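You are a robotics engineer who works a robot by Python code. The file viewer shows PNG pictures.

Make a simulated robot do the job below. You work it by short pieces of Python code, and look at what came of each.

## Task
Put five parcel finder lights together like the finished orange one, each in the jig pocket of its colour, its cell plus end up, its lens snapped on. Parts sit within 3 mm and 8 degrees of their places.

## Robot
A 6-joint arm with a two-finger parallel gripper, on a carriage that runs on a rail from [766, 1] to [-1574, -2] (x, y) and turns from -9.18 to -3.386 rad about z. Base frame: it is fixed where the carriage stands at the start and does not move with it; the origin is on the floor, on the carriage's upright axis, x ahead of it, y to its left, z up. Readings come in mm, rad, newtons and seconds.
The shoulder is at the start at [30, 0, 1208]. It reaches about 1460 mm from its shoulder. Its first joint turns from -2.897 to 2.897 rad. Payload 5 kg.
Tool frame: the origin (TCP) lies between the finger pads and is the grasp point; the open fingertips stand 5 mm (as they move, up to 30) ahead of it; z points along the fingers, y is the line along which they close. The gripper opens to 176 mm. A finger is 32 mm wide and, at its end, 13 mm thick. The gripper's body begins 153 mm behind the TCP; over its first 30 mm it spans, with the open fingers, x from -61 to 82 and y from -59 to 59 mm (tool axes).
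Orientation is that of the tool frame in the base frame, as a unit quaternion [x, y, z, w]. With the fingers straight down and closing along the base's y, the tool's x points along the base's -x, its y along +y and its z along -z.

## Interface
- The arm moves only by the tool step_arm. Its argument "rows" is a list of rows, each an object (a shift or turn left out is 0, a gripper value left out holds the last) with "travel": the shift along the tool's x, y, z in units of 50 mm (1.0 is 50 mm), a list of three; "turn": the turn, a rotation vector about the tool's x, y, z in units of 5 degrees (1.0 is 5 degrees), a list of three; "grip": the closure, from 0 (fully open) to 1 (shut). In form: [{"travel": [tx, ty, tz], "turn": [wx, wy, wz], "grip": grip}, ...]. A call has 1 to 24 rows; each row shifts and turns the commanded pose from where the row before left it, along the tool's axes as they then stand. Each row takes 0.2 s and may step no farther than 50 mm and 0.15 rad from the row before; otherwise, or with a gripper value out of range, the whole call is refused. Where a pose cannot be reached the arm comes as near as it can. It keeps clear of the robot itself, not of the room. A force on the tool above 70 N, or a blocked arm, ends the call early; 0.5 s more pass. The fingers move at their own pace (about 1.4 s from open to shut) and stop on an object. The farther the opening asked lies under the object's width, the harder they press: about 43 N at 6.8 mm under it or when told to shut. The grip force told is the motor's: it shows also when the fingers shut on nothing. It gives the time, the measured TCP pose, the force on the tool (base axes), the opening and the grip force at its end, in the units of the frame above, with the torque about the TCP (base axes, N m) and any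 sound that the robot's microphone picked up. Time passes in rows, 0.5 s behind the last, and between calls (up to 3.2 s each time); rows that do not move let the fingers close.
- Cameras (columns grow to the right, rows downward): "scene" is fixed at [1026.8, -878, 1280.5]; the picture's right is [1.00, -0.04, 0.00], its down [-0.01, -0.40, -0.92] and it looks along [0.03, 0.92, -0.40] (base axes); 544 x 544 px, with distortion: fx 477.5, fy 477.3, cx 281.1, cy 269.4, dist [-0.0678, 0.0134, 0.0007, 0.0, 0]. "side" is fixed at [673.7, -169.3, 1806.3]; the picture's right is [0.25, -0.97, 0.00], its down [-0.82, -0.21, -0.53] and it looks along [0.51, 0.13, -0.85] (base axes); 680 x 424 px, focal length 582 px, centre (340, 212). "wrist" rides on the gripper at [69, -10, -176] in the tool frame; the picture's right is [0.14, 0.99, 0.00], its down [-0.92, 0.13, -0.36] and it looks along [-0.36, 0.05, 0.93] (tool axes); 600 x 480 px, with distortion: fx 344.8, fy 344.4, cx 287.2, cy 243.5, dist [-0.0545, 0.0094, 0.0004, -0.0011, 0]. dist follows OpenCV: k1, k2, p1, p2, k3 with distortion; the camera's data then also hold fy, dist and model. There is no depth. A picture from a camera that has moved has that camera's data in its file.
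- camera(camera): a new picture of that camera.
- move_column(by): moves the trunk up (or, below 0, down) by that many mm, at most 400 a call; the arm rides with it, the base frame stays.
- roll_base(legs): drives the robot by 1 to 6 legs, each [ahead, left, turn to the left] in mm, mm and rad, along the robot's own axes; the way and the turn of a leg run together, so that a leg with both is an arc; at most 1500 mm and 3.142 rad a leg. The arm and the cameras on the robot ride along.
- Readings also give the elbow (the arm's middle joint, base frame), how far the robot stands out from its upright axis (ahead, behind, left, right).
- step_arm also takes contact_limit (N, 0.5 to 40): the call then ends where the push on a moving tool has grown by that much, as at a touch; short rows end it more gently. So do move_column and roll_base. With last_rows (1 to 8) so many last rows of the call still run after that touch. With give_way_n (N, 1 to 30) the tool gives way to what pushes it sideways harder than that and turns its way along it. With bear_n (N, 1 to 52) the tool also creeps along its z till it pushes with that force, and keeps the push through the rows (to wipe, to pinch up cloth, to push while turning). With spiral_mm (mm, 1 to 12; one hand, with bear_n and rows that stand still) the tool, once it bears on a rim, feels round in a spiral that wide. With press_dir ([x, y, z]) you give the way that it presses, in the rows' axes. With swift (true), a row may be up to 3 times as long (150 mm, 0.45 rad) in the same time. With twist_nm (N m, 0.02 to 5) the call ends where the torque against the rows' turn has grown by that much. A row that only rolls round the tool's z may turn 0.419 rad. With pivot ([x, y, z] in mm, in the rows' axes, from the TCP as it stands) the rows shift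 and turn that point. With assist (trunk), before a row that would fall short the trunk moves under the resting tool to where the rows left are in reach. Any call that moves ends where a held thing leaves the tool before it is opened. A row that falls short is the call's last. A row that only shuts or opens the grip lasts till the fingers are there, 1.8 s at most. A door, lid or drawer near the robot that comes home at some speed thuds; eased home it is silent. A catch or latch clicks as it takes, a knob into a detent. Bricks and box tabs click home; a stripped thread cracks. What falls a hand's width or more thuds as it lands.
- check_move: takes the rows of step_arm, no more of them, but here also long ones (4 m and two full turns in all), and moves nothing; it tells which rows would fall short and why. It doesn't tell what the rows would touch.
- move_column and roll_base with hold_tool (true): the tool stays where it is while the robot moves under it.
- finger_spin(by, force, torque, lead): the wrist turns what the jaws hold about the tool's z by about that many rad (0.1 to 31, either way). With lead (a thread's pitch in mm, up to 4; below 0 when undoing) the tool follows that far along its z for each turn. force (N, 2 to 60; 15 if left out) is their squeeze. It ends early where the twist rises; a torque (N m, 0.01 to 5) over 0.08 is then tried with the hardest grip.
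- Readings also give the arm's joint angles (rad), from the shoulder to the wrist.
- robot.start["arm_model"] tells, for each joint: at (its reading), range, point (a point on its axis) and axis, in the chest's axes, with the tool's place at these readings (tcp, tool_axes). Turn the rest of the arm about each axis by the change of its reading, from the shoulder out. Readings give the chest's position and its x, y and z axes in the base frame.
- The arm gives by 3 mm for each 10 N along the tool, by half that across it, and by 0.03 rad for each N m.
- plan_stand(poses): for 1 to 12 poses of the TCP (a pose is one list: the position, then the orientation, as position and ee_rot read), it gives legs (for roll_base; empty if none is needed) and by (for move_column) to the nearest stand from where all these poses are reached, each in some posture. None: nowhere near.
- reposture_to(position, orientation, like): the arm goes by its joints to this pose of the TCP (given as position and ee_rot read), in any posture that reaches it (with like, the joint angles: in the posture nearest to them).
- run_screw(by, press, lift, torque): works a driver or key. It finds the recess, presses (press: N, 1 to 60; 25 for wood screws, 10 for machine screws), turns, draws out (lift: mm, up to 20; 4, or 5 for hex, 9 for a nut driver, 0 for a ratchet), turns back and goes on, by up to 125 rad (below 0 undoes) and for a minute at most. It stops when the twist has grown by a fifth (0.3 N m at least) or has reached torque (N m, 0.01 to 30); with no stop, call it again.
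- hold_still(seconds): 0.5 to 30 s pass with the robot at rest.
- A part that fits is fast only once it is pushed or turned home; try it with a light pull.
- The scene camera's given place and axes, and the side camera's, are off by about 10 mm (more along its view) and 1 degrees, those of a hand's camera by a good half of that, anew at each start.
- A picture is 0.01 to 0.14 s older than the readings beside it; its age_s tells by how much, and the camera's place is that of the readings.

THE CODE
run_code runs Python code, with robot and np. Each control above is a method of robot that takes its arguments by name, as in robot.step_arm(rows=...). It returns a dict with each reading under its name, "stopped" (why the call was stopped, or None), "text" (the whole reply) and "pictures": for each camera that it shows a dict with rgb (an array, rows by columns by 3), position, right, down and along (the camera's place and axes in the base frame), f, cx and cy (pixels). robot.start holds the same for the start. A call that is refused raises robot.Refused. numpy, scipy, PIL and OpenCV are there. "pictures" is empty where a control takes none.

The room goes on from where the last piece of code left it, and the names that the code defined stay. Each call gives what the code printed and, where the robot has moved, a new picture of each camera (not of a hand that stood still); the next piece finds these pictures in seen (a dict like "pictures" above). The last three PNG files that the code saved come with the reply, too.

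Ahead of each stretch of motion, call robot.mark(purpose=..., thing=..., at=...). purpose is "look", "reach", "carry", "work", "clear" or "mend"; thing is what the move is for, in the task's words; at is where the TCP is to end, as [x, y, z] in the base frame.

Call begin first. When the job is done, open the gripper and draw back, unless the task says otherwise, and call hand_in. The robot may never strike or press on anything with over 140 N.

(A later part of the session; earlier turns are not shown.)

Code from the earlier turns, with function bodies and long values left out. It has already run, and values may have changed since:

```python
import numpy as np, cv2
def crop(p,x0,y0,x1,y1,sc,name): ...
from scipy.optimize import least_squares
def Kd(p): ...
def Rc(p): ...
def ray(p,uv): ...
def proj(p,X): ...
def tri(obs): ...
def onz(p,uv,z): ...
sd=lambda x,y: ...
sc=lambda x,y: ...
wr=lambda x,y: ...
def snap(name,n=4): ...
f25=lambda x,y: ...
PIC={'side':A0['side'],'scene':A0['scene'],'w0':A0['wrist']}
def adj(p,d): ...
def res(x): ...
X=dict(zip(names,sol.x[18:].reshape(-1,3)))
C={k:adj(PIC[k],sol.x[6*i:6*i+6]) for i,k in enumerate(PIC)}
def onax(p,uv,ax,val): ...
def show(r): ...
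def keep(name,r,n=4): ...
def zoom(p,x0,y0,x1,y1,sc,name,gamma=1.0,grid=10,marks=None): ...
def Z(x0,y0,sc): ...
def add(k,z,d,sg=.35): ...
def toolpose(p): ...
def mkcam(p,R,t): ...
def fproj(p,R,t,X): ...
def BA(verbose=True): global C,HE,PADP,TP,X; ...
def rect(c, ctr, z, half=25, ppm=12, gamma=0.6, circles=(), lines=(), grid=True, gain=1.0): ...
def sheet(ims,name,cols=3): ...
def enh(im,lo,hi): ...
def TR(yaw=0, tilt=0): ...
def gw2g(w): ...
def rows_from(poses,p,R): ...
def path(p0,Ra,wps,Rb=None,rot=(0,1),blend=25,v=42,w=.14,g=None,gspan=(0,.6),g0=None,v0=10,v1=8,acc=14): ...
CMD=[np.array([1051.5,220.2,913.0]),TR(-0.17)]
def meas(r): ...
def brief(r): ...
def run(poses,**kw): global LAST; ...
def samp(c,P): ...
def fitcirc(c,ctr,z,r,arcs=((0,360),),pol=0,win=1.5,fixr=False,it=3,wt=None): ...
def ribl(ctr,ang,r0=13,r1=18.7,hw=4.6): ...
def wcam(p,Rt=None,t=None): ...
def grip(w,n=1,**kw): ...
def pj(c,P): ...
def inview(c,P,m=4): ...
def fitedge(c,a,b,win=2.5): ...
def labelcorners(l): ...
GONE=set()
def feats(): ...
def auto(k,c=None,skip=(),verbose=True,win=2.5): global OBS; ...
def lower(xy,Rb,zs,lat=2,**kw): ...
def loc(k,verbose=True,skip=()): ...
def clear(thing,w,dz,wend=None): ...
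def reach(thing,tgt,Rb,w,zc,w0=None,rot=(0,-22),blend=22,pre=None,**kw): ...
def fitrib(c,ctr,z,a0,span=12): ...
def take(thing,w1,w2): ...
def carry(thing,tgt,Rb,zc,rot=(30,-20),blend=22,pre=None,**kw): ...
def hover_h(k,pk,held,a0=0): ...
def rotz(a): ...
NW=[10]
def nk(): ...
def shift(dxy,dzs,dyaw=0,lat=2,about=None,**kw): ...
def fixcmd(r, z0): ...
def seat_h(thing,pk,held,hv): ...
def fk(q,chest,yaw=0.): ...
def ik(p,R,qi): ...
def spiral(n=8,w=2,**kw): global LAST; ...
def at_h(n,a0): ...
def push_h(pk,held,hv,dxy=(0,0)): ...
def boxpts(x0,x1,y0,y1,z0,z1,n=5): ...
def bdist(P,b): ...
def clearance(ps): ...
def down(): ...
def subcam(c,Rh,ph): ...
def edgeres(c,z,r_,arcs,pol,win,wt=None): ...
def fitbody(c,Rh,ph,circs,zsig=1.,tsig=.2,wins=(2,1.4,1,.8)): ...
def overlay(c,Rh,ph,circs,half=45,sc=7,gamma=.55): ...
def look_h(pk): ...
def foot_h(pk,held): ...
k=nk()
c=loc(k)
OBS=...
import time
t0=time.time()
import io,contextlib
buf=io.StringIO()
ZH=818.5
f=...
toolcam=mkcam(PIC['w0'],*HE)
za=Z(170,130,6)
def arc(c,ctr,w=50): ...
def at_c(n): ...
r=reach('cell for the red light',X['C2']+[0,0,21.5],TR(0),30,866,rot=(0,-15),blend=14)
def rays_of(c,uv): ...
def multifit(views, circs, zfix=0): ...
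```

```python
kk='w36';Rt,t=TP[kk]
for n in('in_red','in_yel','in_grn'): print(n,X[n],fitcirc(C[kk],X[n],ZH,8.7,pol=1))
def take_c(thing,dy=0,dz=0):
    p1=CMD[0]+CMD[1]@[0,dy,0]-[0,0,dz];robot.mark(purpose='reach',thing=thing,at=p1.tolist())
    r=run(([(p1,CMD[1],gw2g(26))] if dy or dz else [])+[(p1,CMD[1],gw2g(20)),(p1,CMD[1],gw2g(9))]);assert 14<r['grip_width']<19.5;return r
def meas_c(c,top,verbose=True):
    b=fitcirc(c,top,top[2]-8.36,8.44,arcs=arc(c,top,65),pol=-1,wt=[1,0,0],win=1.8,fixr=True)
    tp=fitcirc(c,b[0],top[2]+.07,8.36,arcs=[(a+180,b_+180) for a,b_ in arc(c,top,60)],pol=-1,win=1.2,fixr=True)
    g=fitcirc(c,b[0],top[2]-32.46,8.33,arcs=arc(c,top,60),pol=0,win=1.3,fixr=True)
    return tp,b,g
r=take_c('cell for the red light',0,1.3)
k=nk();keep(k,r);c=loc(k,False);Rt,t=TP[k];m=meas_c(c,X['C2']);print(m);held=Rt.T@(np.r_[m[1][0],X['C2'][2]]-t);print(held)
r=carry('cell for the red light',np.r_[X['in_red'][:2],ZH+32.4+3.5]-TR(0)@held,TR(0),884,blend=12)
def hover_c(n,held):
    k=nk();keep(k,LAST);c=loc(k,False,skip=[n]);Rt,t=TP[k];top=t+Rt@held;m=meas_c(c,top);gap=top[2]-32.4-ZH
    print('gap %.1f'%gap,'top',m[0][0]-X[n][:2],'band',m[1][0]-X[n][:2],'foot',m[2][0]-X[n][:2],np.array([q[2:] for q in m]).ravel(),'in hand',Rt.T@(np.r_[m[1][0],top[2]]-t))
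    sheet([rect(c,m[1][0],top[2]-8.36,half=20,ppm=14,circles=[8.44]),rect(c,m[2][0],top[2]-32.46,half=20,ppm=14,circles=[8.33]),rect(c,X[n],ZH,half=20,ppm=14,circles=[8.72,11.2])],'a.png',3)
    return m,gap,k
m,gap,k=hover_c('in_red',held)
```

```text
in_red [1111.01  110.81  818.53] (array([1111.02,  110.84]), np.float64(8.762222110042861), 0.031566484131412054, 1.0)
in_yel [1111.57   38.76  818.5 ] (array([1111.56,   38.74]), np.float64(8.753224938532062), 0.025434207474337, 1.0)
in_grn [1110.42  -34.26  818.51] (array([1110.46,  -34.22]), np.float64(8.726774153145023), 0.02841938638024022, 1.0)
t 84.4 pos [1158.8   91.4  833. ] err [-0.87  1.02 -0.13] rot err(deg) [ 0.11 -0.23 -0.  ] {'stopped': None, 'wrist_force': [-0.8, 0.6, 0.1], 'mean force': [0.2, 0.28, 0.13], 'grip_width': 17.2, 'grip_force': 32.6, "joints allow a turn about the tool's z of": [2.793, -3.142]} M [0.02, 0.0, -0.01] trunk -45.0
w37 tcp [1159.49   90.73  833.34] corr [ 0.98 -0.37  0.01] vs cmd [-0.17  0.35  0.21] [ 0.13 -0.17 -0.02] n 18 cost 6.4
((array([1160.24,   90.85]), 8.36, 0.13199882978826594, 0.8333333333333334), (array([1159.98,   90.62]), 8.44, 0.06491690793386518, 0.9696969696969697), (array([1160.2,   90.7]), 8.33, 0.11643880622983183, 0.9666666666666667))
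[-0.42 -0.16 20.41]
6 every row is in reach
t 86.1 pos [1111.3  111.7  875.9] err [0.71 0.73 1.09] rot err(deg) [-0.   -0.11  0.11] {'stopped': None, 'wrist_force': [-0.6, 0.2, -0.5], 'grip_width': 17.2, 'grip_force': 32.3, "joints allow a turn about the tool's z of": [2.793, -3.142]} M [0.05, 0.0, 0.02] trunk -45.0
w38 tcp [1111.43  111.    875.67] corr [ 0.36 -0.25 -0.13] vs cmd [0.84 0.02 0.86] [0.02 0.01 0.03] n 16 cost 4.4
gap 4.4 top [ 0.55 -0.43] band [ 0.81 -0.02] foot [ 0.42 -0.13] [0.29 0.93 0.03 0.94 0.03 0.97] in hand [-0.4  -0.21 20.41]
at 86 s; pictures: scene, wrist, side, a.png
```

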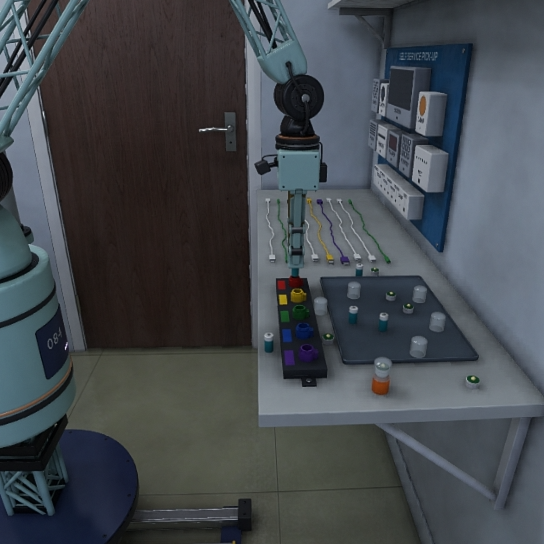

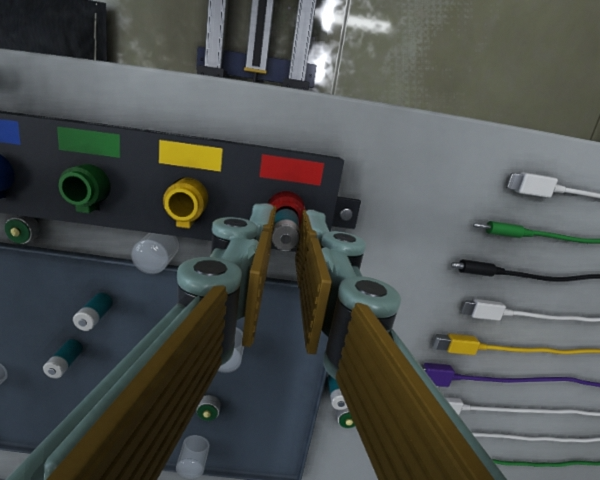

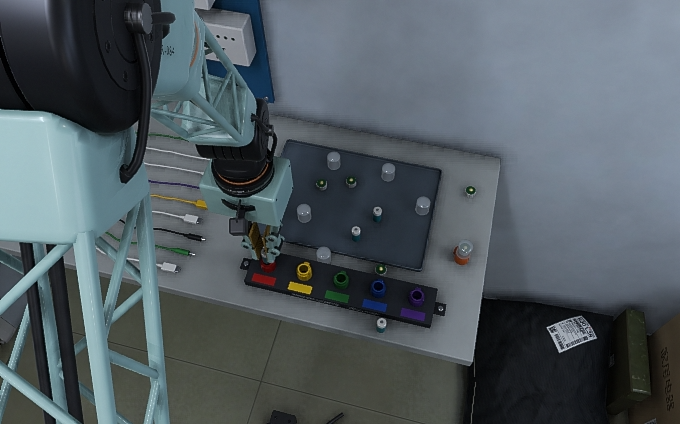

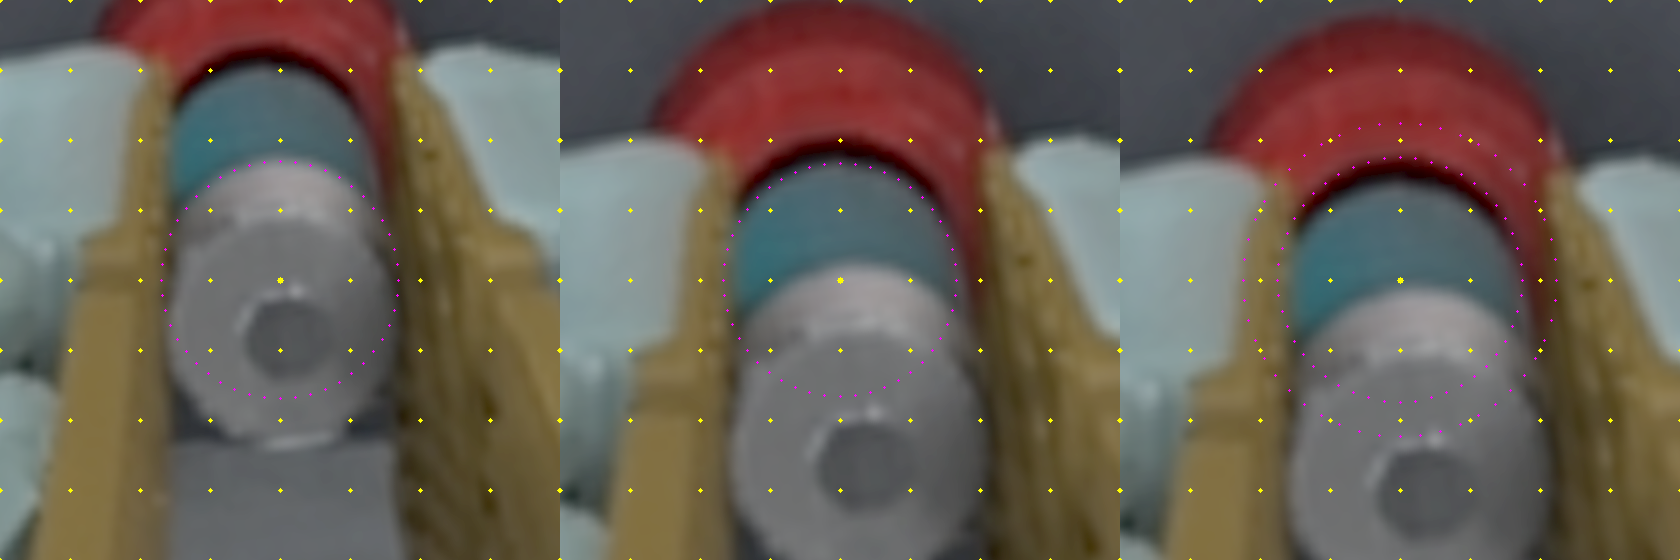

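```python
def offc(n,m): return X[n][:2]-(.4*m[1][0]+.6*m[2][0])
def push_c(n,held,gap,dxy=(0,0)):
    D=gap+24.7;zs=[gap*.5,gap+.5,gap+1.7,gap+3.5,gap+7,gap+11.5,gap+16,gap+20,gap+22.5,D-.5,D+.7,D+1.8,D+2.8]
    r=shift(dxy,zs,0,lat=1,contact_limit=3)
    k=nk();keep(k,r);c=loc(k,False,skip=[n]);Rt,t=TP[k];top=t+Rt@held
    if r['stopped']: CMD[0][2]=t[2]-.3
    print('cell top',top-np.r_[X[n][:2],ZH]);u,v=pj(c,top)[0].astype(int);zoom(c,u-45,v-50,u+45,v+35,7,'b.png',.55)
    return top[2]-32.4-ZH
def seat_c(thing,n,held,m,gap,tol=.36):
    robot.mark(purpose='carry',thing=thing,at=(CMD[0]+np.r_[offc(n,m),-gap-24.7]).tolist())
    for it in range(3):
        off=offc(n,m)
        if np.linalg.norm(off)<tol and gap<2.6: break
        if gap<2 and np.linalg.norm(off)<.7: return push_c(n,held,gap,np.where(np.abs(off)>.3,off*.6,0))
        d=max(gap-1.5,0)*.85;shift(np.where(np.abs(off)>.3,off*.6,0),[d*.45,d*.85,d] if d>.8 else [d*.6,d]);m,gap,k=hover_c(n,held)
    return push_c(n,held,gap)
print('gap after',seat_c('cell for the red light','in_red',held,m,gap))
```

```text
t 86.9 pos [1110.8  110.2  873.3] err [ 0.56 -0.77  0.93] rot err(deg) [-0.   -0.11  0.11] {'stopped': None, 'wrist_force': [0.0, 0.0, -0.8], 'grip_width': 17.2, 'grip_force': 31.9, "joints allow a turn about the tool's z of": [2.793, -3.142]} M [0.01, 0.01, -0.02] trunk -45.0
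w39 tcp [1110.41  110.76  872.75] corr [0.34 0.54 0.52] vs cmd [ 0.17 -0.21  0.38] [0.05 0.06 0.05] n 17 cost 6.0
gap 1.4 top [0.1 0.1] band [-0.2  -0.23] foot [-0.33 -0.35] [0.06 0.73 0.04 1.   0.08 1.  ] in hand [-0.42 -0.19 20.41]
t 89.7 pos [1110.1  110.1  847. ] err [-0.14 -1.05  3.57] rot err(deg) [-0.   -0.11  0.11] {'stopped': "stopped in row 12: the force on the tool changed by as much as was asked; the commanded pose now lies on the row's line, as far along as the tool got", 'wrist_force': [-0.2, 0.4, 0.4], 'grip_width': 17.2, 'grip_force': 32.4, "joints allow a turn about the tool's z of": [2.793, -3.142], 'stopped in row 12': "the force on the tool changed by as much as was asked; the commanded pose now lies on the row's line, as far along as the tool got"} M [0.02, -0.03, -0.01] trunk -45.0
w40 tcp [1110.33  110.79  847.29] corr [-0.43  0.39  0.01] vs cmd [ 0.08 -0.37  3.86] [0.03 0.01 0.04] n 17 cost 9.5
cell top [-0.27 -0.17  8.38]
gap after -24.018697447063346
at 90 s; pictures: scene, wrist, side, a.png, b.png
```

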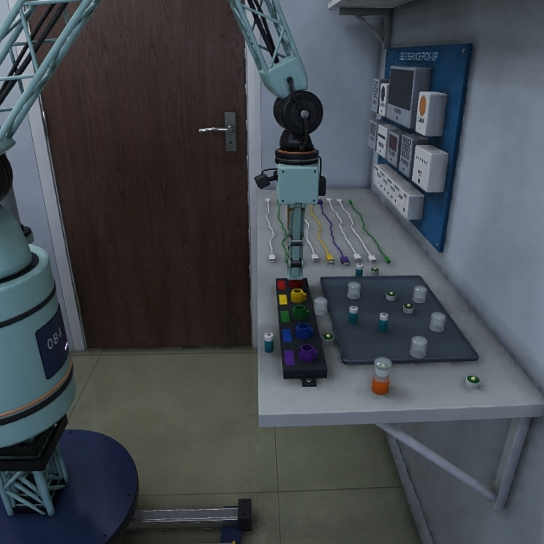

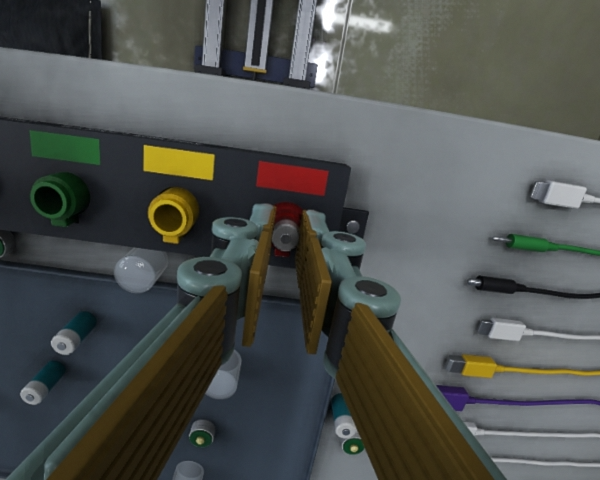

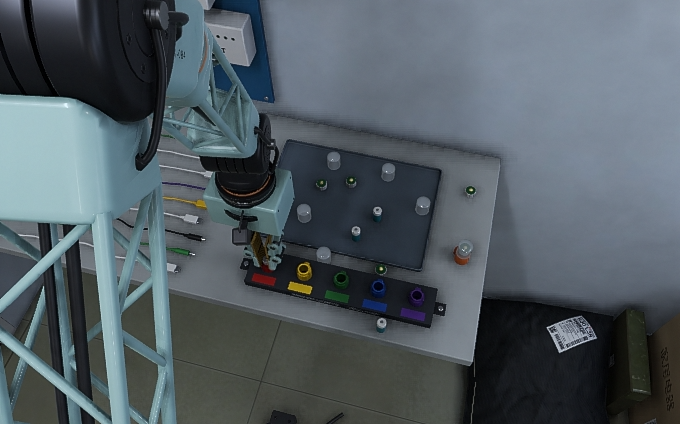

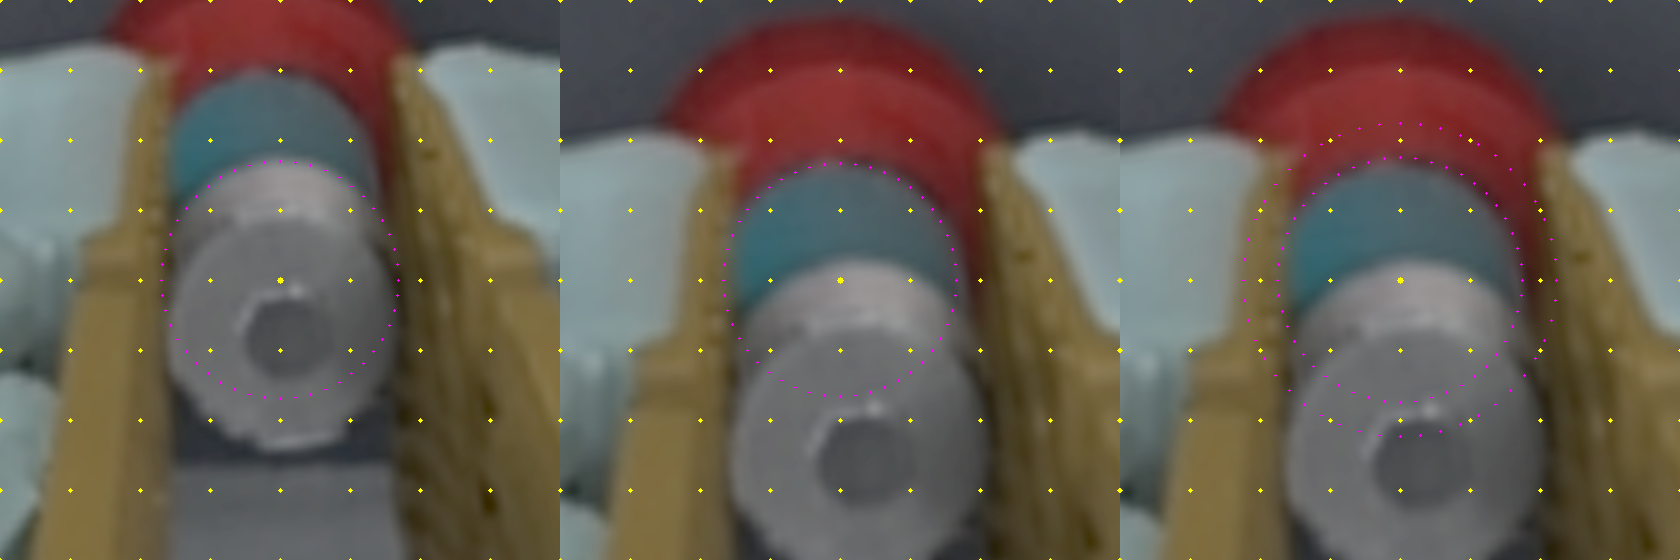

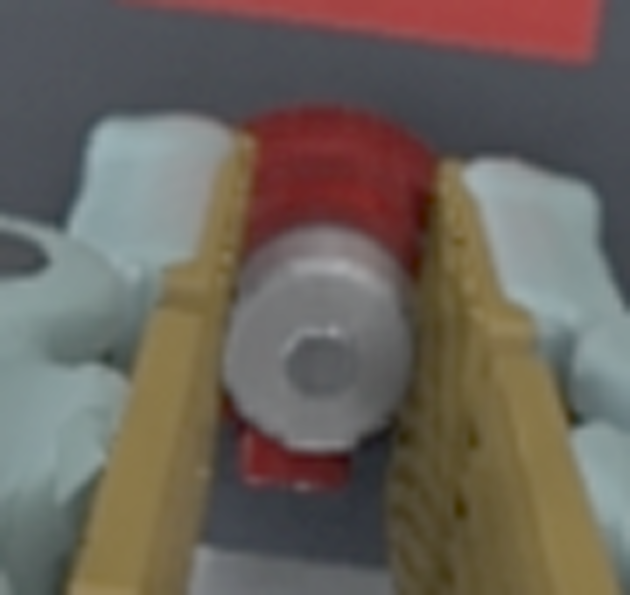

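```python
GONE.update(['in_red'])
def do_cell(cn,n,colour,zc=870):
    global held
    thing='cell for the %s light'%colour
    r=reach(thing,X[cn]+[0,0,20.8],TR(0),30,zc,rot=(0,-15),blend=20)
    held=at_c(cn);kk='w%d'%NW[0];m=meas_c(C[kk],X[cn]);Rt,t=TP[kk];held=Rt.T@(np.r_[m[1][0],X[cn][2]]-t);print('band in hand',held)
    assert abs(held[0])<4 and abs(held[1])<4
    dy=held[1]+.2;r=take_c(thing,dy*.7 if abs(dy)>1.2 else 0,0)
    k=nk();keep(k,r);c=loc(k,False);Rt,t=TP[k];m=meas_c(c,X[cn]);held=Rt.T@(np.r_[m[1][0],X[cn][2]]-t);print('held',held,m[2][0]-m[1][0])
    r=carry(thing,np.r_[X[n][:2],ZH+32.4+3.]-TR(0)@held,TR(0),893,blend=18)
    m,gap,k=hover_c(n,held)
    g=seat_c(thing,n,held,m,gap);print('gap after',g);GONE.add(n);return g
r=clear('cell for the red light',29,22)
k=nk();keep(k,r);c=loc(k,False);u,v=pj(c,[1111,110.8,826])[0].astype(int);zoom(c,u-45,v-50,u+45,v+35,7,'c.png',.55)
g=do_cell('C1','in_yel','yellow')
```

```text
t 90.9 pos [1109.5  111.4  869.9] err [-0.74  0.25  0.91] rot err(deg) [-0.   -0.23  0.11] {'stopped': None, 'wrist_force': [-0.8, 0.2, 0.5], 'grip_width': 28.4, 'grip_force': 0.1, "joints allow a turn about the tool's z of": [2.793, -3.142]} M [0.01, -0.04, -0.04] trunk -45.0
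w41 tcp [1109.41  110.92  869.18] corr [ 0.55 -0.07 -0.05] vs cmd [-0.83 -0.23  0.19] [ 0.02 -0.12  0.04] n 17 cost 5.4
9 every row is in reach
t 93.2 pos [1273.5  183.7  835.1] err [-1.12  0.39  1.39] rot err(deg) [-0.   -0.23  0.11] {'stopped': None, 'wrist_force': [-0.3, 0.4, -0.7], 'grip_width': 29.6, 'grip_force': 0.0, "joints allow a turn about the tool's z of": [2.793, -3.142]} M [0.01, -0.06, -0.02] trunk -45.0
w42 tcp [1273.76  184.37  834.84] corr [0. 0. 0.] vs cmd [-0.86  1.06  1.13] [ 0.06 -0.16  0.01] n 0 cost 0.0
w42 top (array([1274.08,  184.24]), np.float64(8.154641276308524), 0.21031261942537993, 0.8888888888888888) in hand [-0.26 -0.15 21.93] foot-top [-0.03  0.11] (0.05748835961417775, 1.0)
band in hand [-0.51 -0.08 21.93]
t 94.1 pos [1273.5  183.7  835. ] err [-1.12  0.39  1.29] rot err(deg) [-0.   -0.11  0.11] {'stopped': None, 'wrist_force': [0.3, -0.2, -0.3], 'mean force': [0.19, -0.19, 0.11], 'grip_width': 16.7, 'grip_force': 27.3, "joints allow a turn about the tool's z of": [2.793, -3.142]} M [-0.03, 0.02, 0.0] trunk -45.0
w43 tcp [1273.76  184.37  834.76] corr [0. 0. 0.] vs cmd [-0.87  1.07  1.05] [ 0.06 -0.15  0.02] n 0 cost 0.0
held [-0.56 -0.12 21.85] [-0.02  0.02]
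10 every row is in reach
t 96.6 pos [1111.6   40.7  877.1] err [0.59 1.82 1.35] rot err(deg) [-0.   -0.11  0.11] {'stopped': None, 'wrist_force': [-0.5, 0.2, -0.2], 'grip_width': 16.7, 'grip_force': 26.8, "joints allow a turn about the tool's z of": [2.967, -2.967]} M [0.0, -0.06, 0.0] trunk -45.0
w44 tcp [1111.02   39.21  876.7 ] corr [ 0.58 -0.91 -0.33] vs cmd [0.01 0.33 0.95] [ 0.03 -0.12  0.04] n 19 cost 10.9
gap 4.0 top [-0.06 -0.48] band [0.05 0.31] foot [-0.87  0.94] [0.13 0.87 0.04 0.94 0.21 0.97] in hand [-0.55 -0.15 21.85]
t 97.5 pos [1111.6   39.4  873.7] err [0.29 0.93 0.03] rot err(deg) [-0.   -0.11  0.11] {'stopped': None, 'wrist_force': [0.7, -0.7, 0.2], 'grip_width': 16.7, 'grip_force': 27.0, "joints allow a turn about the tool's z of": [2.967, -2.967]} M [-0.02, 0.06, -0.04] trunk -45.0
w45 tcp [1111.58   38.58  873.41] corr [ 0.41 -0.27 -0.29] vs cmd [ 0.27  0.12 -0.26] [ 0.06 -0.06  0.03] n 19 cost 8.1
gap 0.7 top [ 0.53 -1.11] band [ 0.58 -0.31] foot [-0.79 -0.13] [0.17 0.87 0.04 0.94 0.06 1.  ] in hand [-0.55 -0.15 21.85]
t 100.5 pos [1112.1   39.6  847.8] err [0.79 1.13 2.29] rot err(deg) [-0.   -0.11  0.11] {'stopped': "stopped in row 13: the force on the tool changed by as much as was asked; the commanded pose now lies on the row's line, as far along as the tool got", 'wrist_force': [0.1, -1.0, 0.4], 'grip_width': 16.7, 'grip_force': 26.6, "joints allow a turn about the tool's z of": [2.967, -2.967], 'stopped in row 13': "the force on the tool changed by as much as was asked; the commanded pose now lies on the row's line, as far along as the tool got"} M [-0.03, -0.03, 0.0] trunk -45.0
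w46 tcp [1111.82   38.6   847.97] corr [ 0.13 -0.86  1.15] vs cmd [0.5  0.13 2.46] [ 0.04 -0.08  0.04] n 19 cost 11.4
cell top [ 0.84 -0.26  7.62]
gap after -24.78400581739504
at 100 s; pictures: scene, wrist, side, c.png, a.png, b.png
```

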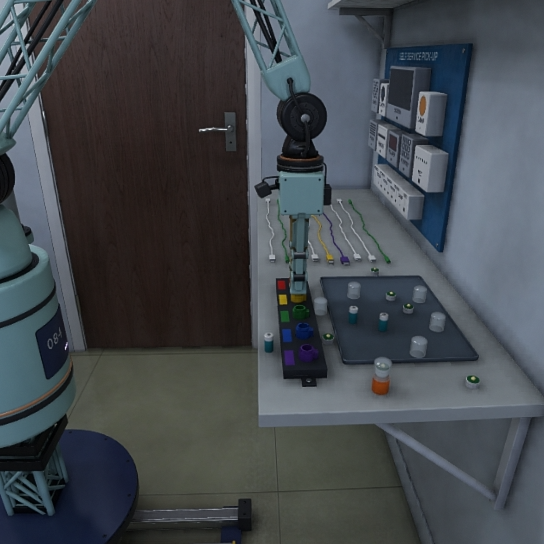

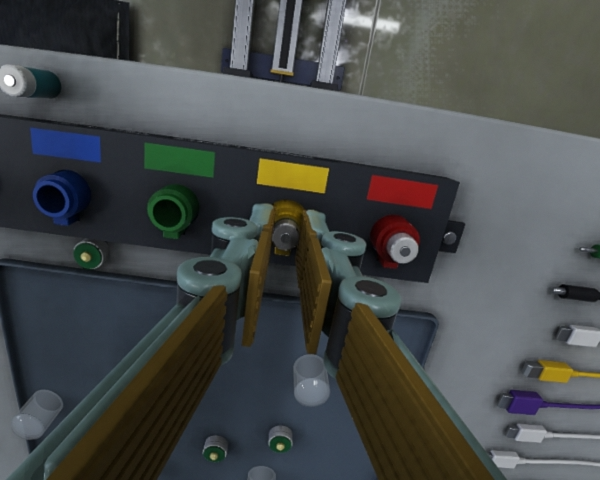

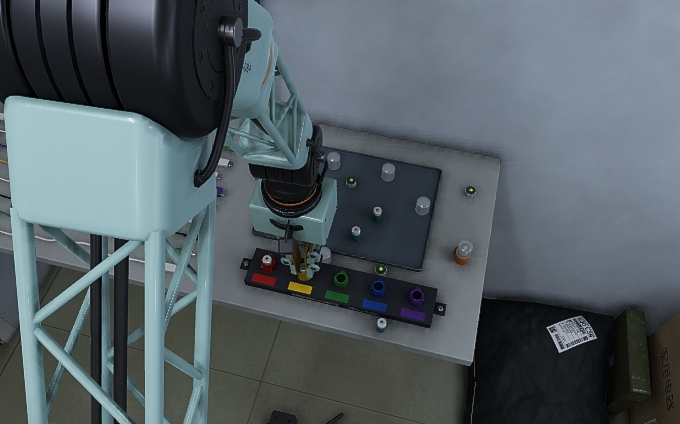

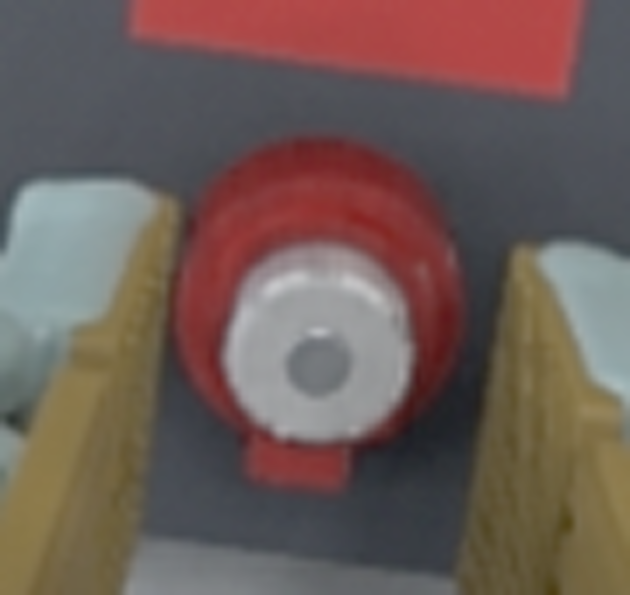

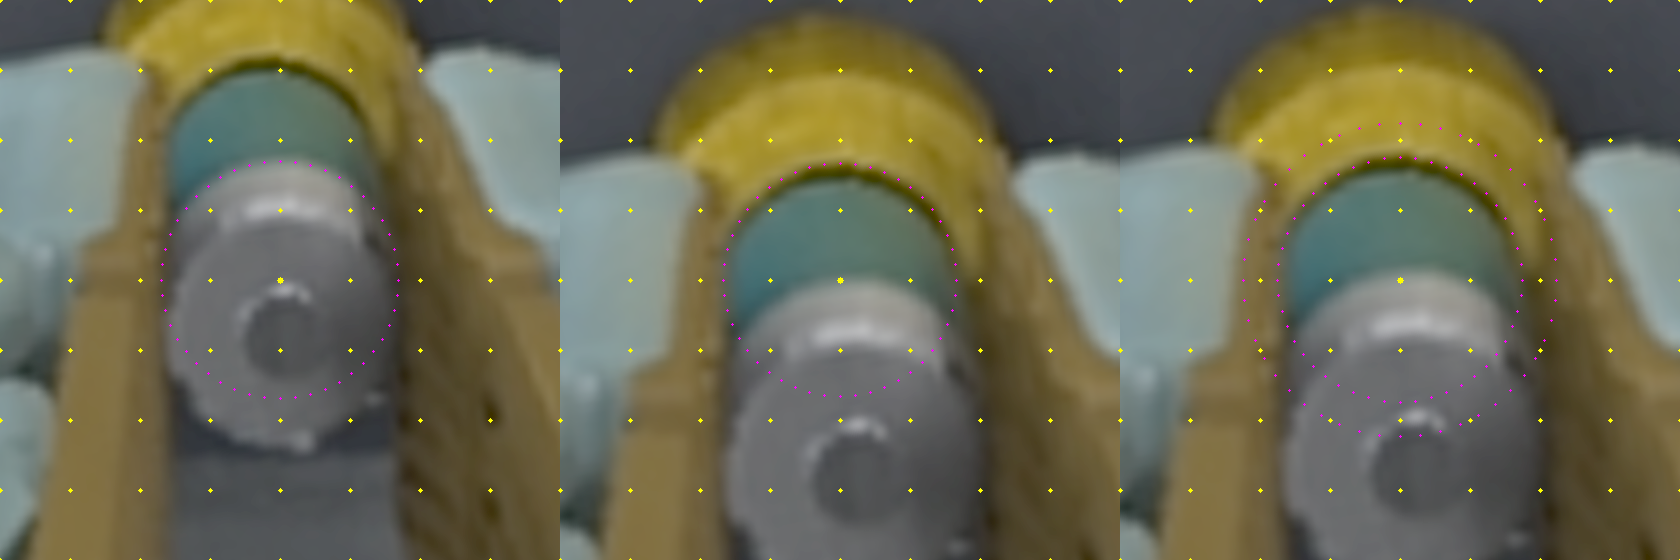

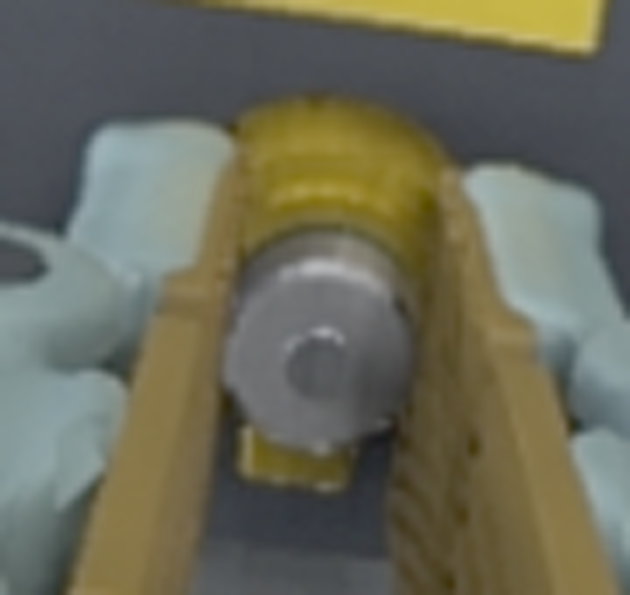

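```python
def offc(n,m):
    b=m[1][0]-[.15,0];return X[n][:2]-((b+m[2][0])/2 if np.linalg.norm(b-m[2][0])<.55 else b)
def seat_c(thing,n,held,m,gap,tol=.45):
    robot.mark(purpose='carry',thing=thing,at=(CMD[0]+np.r_[offc(n,m),-gap-24.7]).tolist())
    for it in range(3):
        off=offc(n,m)
        if np.linalg.norm(off)<tol and gap<3.2: break
        if gap<2 and np.linalg.norm(off)<.8: return push_c(n,held,gap,np.where(np.abs(off)>.35,off*.6,0))
        d=max(gap-1.5,0)*.85;shift(np.where(np.abs(off)>.35,off*.6,0),[d*.45,d*.85,d] if d>.8 else [d*.6,d]);m,gap,k=hover_c(n,held)
    return push_c(n,held,gap)
def let_cell(colour,n):
    r=clear('cell for the %s light'%colour,29,22)
    k=nk();keep(k,r);c=loc(k,False);u,v=pj(c,X[n]+[0,0,8])[0].astype(int);zoom(c,u-45,v-50,u+45,v+35,7,'c.png',.55);CLEARPIC[n]=k
CLEARPIC={'in_red':'w41'}
let_cell('yellow','in_yel')
g=do_cell('C3','in_grn','green')
```

```text
t 101.8 pos [1112.    38.8  870. ] err [0.69 0.33 0.33] rot err(deg) [-0.   -0.11  0.11] {'stopped': None, 'wrist_force': [0.3, 0.4, 0.2], 'grip_width': 28.6, 'grip_force': 0.0, "joints allow a turn about the tool's z of": [2.967, -2.967]} M [0.01, 0.04, -0.03] trunk -45.0
w47 tcp [1112.11   38.64  870.14] corr [-0.19  0.4   0.22] vs cmd [0.8  0.17 0.47] [ 0.02 -0.18  0.04] n 20 cost 7.8
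7 every row is in reach
t 103.6 pos [1218.9  -38.4  840. ] err [ 0.02 -1.53  2.44] rot err(deg) [-0.11  0.11  0.11] {'stopped': None, 'wrist_force': [-0.2, 0.2, 1.3], 'grip_width': 29.4, 'grip_force': 0.0, "joints allow a turn about the tool's z of": [2.967, -2.967]} M [0.03, -0.06, 0.0] trunk -45.0
w48 tcp [1218.54  -37.63  839.42] corr [-0.09 -0.14 -0.28] vs cmd [-0.34 -0.77  1.86] [-0.01  0.15  0.1 ] n 2 cost 0.3
w48 top (array([1218.84,  -36.54]), np.float64(8.309412174288365), 0.11709692797792925, 0.9555555555555556) in hand [-0.36  1.1  22.66] foot-top [-0.22 -0.3 ] (0.11270006065901494, 1.0)
band in hand [-0.48  0.93 22.66]
t 104.5 pos [1219.6  -38.   839.5] err [ 0.72 -1.13  1.94] rot err(deg) [-0.11  0.11  0.11] {'stopped': None, 'wrist_force': [0.2, 0.6, -0.1], 'mean force': [-0.19, -0.03, -0.02], 'grip_width': 16.8, 'grip_force': 25.3, "joints allow a turn about the tool's z of": [2.967, -2.967]} M [-0.01, 0.0, 0.0] trunk -45.0
w49 tcp [1219.52  -37.49  839.18] corr [ 0.01 -0.07 -0.01] vs cmd [ 0.64 -0.63  1.62] [0.06 0.12 0.1 ] n 1 cost 0.0
held [ 0.56 -0.05 22.42] [-0.12  0.8 ]
8 every row is in reach
t 106.6 pos [1110.9  -33.6  877.8] err [-0.08  0.61  1.48] rot err(deg) [-0.11  0.11  0.11] {'stopped': None, 'wrist_force': [-0.3, -0.5, 0.0], 'grip_width': 16.8, 'grip_force': 25.8, "joints allow a turn about the tool's z of": [2.967, -2.967]} M [0.02, -0.05, 0.01] trunk -45.0
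w50 tcp [1111.46  -33.75  877.37] corr [-0.13 -0.04  0.13] vs cmd [0.48 0.46 1.05] [0.07 0.15 0.07] n 24 cost 10.1
gap 4.1 top [0.46 0.23] band [0.41 0.48] foot [0.19 1.06] [0.1  0.8  0.04 0.97 0.08 1.  ] in hand [ 0.57 -0.05 22.42]
t 107.2 pos [1111.7  -35.1  875.1] err [ 0.72 -0.6   0.95] rot err(deg) [-0.    0.11  0.11] {'stopped': None, 'wrist_force': [-0.4, 0.2, -0.3], 'grip_width': 16.8, 'grip_force': 25.5, "joints allow a turn about the tool's z of": [2.967, -2.967]} M [-0.01, -0.01, 0.01] trunk -45.0
w51 tcp [1111.65  -34.75  875.08] corr [-0.17  0.19 -0.39] vs cmd [ 0.67 -0.25  0.93] [0.08 0.18 0.08] n 25 cost 11.3
gap 1.8 top [ 0.68 -0.53] band [ 0.57 -0.56] foot [0.38 0.19] [0.13 0.9  0.05 0.91 0.05 1.  ] in hand [ 0.59 -0.1  22.42]
t 110.1 pos [1112.4  -33.5  848.8] err [1.67 0.66 3.91] rot err(deg) [-0.11  0.11  0.11] {'stopped': "stopped in row 12: the force on the tool changed by as much as was asked; the commanded pose now lies on the row's line, as far along as the tool got", 'wrist_force': [-0.3, 0.9, 0.4], 'grip_width': 16.8, 'grip_force': 25.5, "joints allow a turn about the tool's z of": [2.967, -2.967], 'stopped in row 12': "the force on the tool changed by as much as was asked; the commanded pose now lies on the row's line, as far along as the tool got"} M [0.01, 0.01, -0.01] trunk -45.0
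w52 tcp [1111.66  -33.97  849.07] corr [-0.75  0.03 -0.03] vs cmd [0.93 0.19 4.18] [0.06 0.19 0.08] n 26 cost 9.8
cell top [0.6  0.26 8.15]
gap after -24.248606304359896
at 110 s; pictures: scene, wrist, side, c.png, a.png, b.png
```

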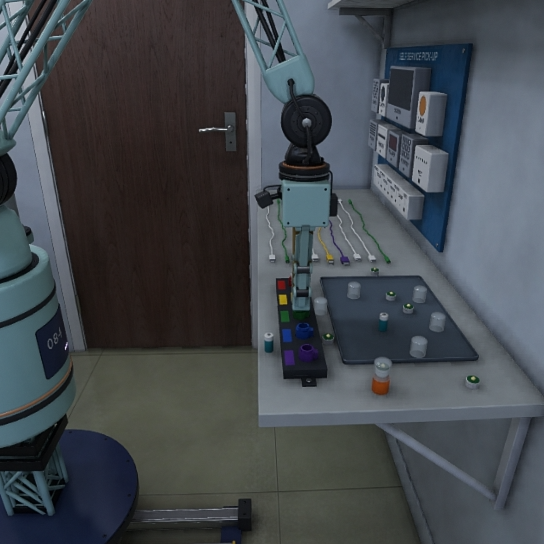

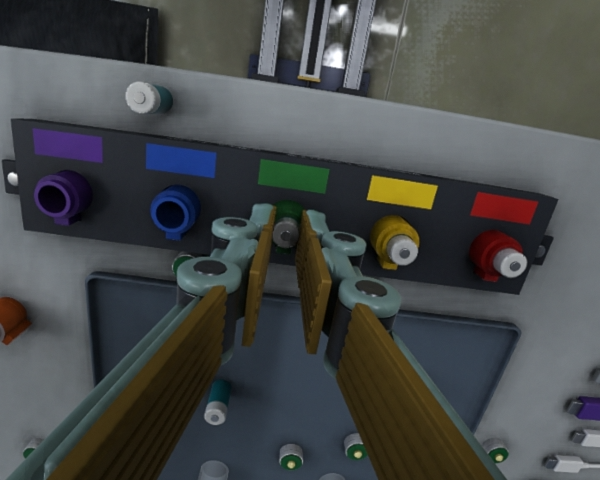

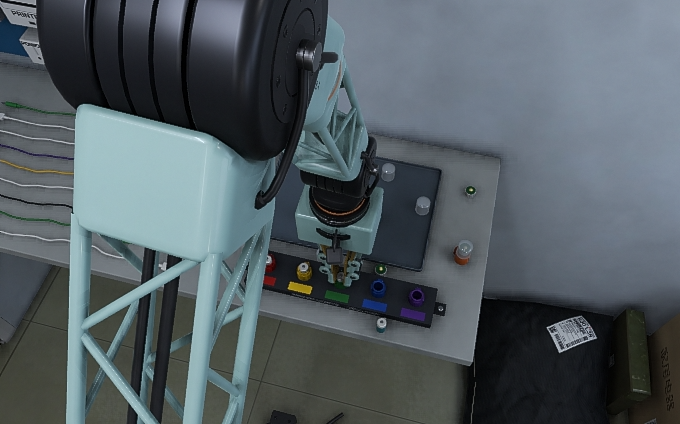

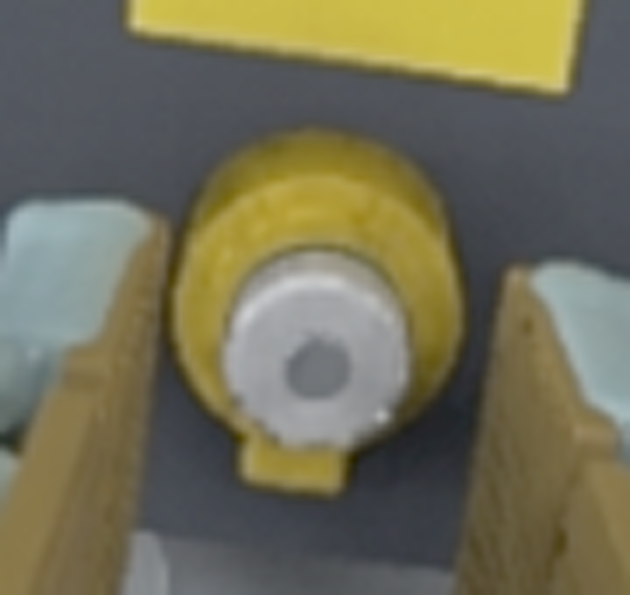

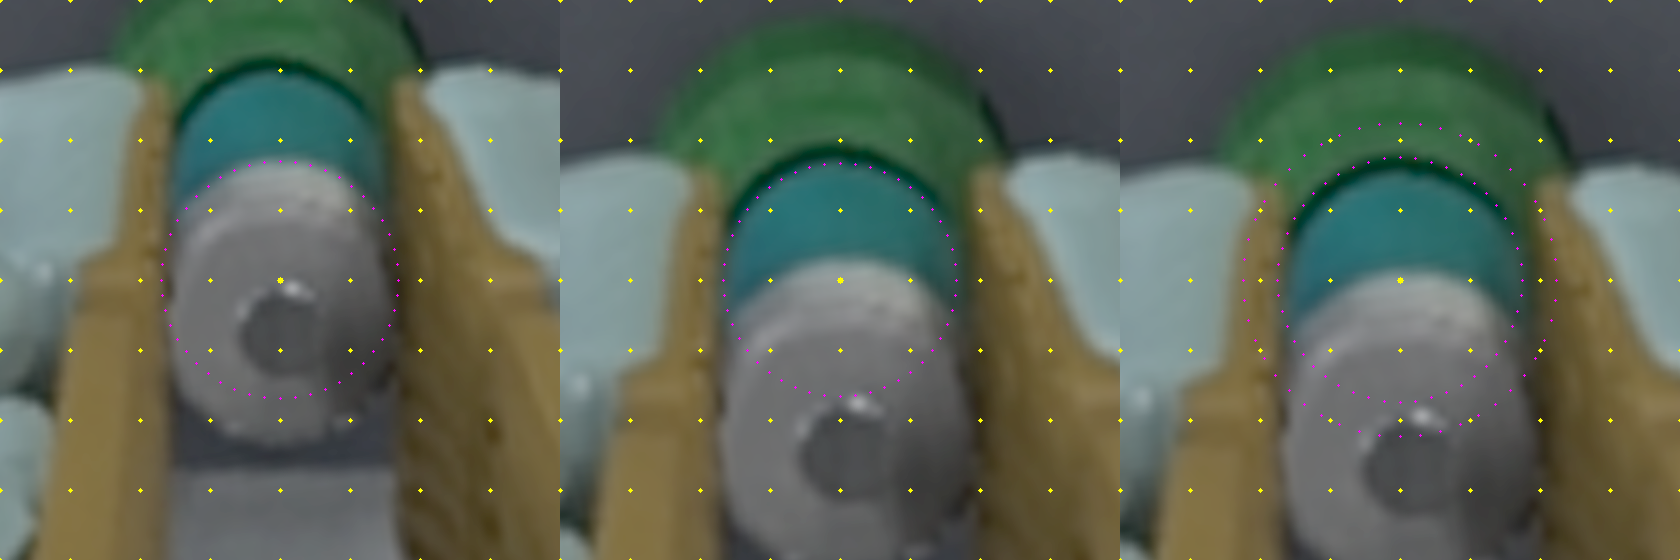

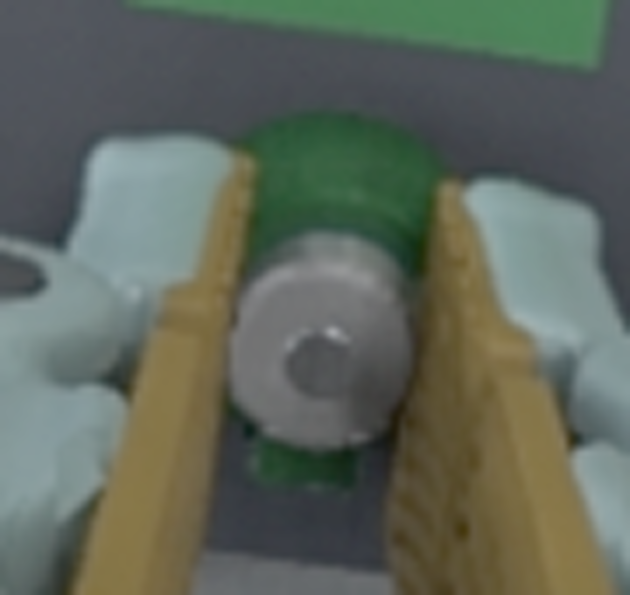

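```python
CMD[0]+=[.4,0,.7]
let_cell('green','in_grn')
g=do_cell('C4','in_blu','blue')
```

```text
t 111.4 pos [1111.6  -33.9  871.3] err [ 0.47  0.26 -0.17] rot err(deg) [-0.11 -0.    0.11] {'stopped': None, 'wrist_force': [0.5, 0.7, -0.5], 'grip_width': 28.7, 'grip_force': 0.1, "joints allow a turn about the tool's z of": [2.967, -2.967]} M [0.05, 0.05, 0.03] trunk -45.0
w53 tcp [1111.67  -33.98  871.02] corr [0.11 0.02 0.11] vs cmd [ 0.55  0.18 -0.45] [0.05 0.1  0.08] n 25 cost 6.3
8 every row is in reach
t 113.5 pos [1273.1  -68.7  837.8] err [-0.24 -0.86  0.25] rot err(deg) [-0.   -0.34  0.11] {'stopped': None, 'wrist_force': [0.5, -0.7, 0.7], 'grip_width': 29.4, 'grip_force': 0.3, "joints allow a turn about the tool's z of": [2.967, -2.793]} M [0.03, -0.04, 0.01] trunk -45.0
w54 tcp [1272.94  -68.22  837.49] corr [0. 0. 0.] vs cmd [-0.4  -0.38 -0.06] [ 0.06 -0.26  0.1 ] n 0 cost 0.0
w54 top (array([1272.87,  -67.44]), np.float64(8.372000406373209), 0.0890893839301139, 0.9555555555555556) in hand [ 0.17  0.76 20.74] foot-top [-0.16 -0.19] (0.13953993957988509, 1.0)
band in hand [ 0.1   0.65 20.74]
t 114.4 pos [1273.4  -68.   837.1] err [ 0.06 -0.16 -0.45] rot err(deg) [-0.   -0.34  0.11] {'stopped': None, 'wrist_force': [0.2, -0.2, -0.2], 'mean force': [0.18, 0.03, -0.18], 'grip_width': 17.3, 'grip_force': 29.2, "joints allow a turn about the tool's z of": [2.967, -2.793]} M [-0.01, 0.0, 0.02] trunk -45.0
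w55 tcp [1272.62  -68.14  836.44] corr [0. 0. 0.] vs cmd [-0.72 -0.3  -1.11] [ 0.05 -0.26  0.15] n 0 cost 0.0
held [-1.2   1.69 19.7 ] [-1.31 -1.25]
9 every row is in reach
t 116.7 pos [1109.4 -106.8  874. ] err [-0.62  0.17  0.4 ] rot err(deg) [-0.    0.11  0.23] {'stopped': None, 'wrist_force': [0.3, 0.1, -0.6], 'grip_width': 17.1, 'grip_force': 28.7, "joints allow a turn about the tool's z of": [3.142, -2.793]} M [0.01, 0.04, 0.01] trunk -45.0
w56 tcp [1109.57 -106.77  873.16] corr [ 0.17  0.01 -0.75] vs cmd [-0.45  0.2  -0.44] [0.06 0.14 0.13] n 19 cost 10.7
gap 2.6 top [-0.03  0.74] band [ 0.42 -0.34] foot [-0.21  0.63] [0.16 0.63 0.15 0.85 0.11 0.37] in hand [-2.13  1.13 19.69]
t 117.8 pos [1109.6 -106.9  870.7] err [-0.42  0.07 27.17] rot err(deg) [-0.    0.11  0.11] {'stopped': "stopped in row 3: the force on the tool changed by as much as was asked; the commanded pose now lies on the row's line, as far along as the tool got", 'wrist_force': [-0.1, 0.8, 1.5], 'grip_width': 17.1, 'grip_force': 29.0, "joints allow a turn about the tool's z of": [3.142, -2.793], 'stopped in row 3': "the force on the tool changed by as much as was asked; the commanded pose now lies on the row's line, as far along as the tool got"} M [-0.02, 0.02, 0.01] trunk -45.0
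w57 tcp [1109.28 -107.25  870.8 ] corr [-0.1  -0.1  -0.07] vs cmd [-0.74 -0.27 27.26] [0.02 0.12 0.1 ] n 19 cost 8.0
cell top [-0.78 -0.26 32.6 ]
gap after 0.1997796320051748
at 118 s; pictures: scene, wrist, side, c.png, a.png, b.png
```

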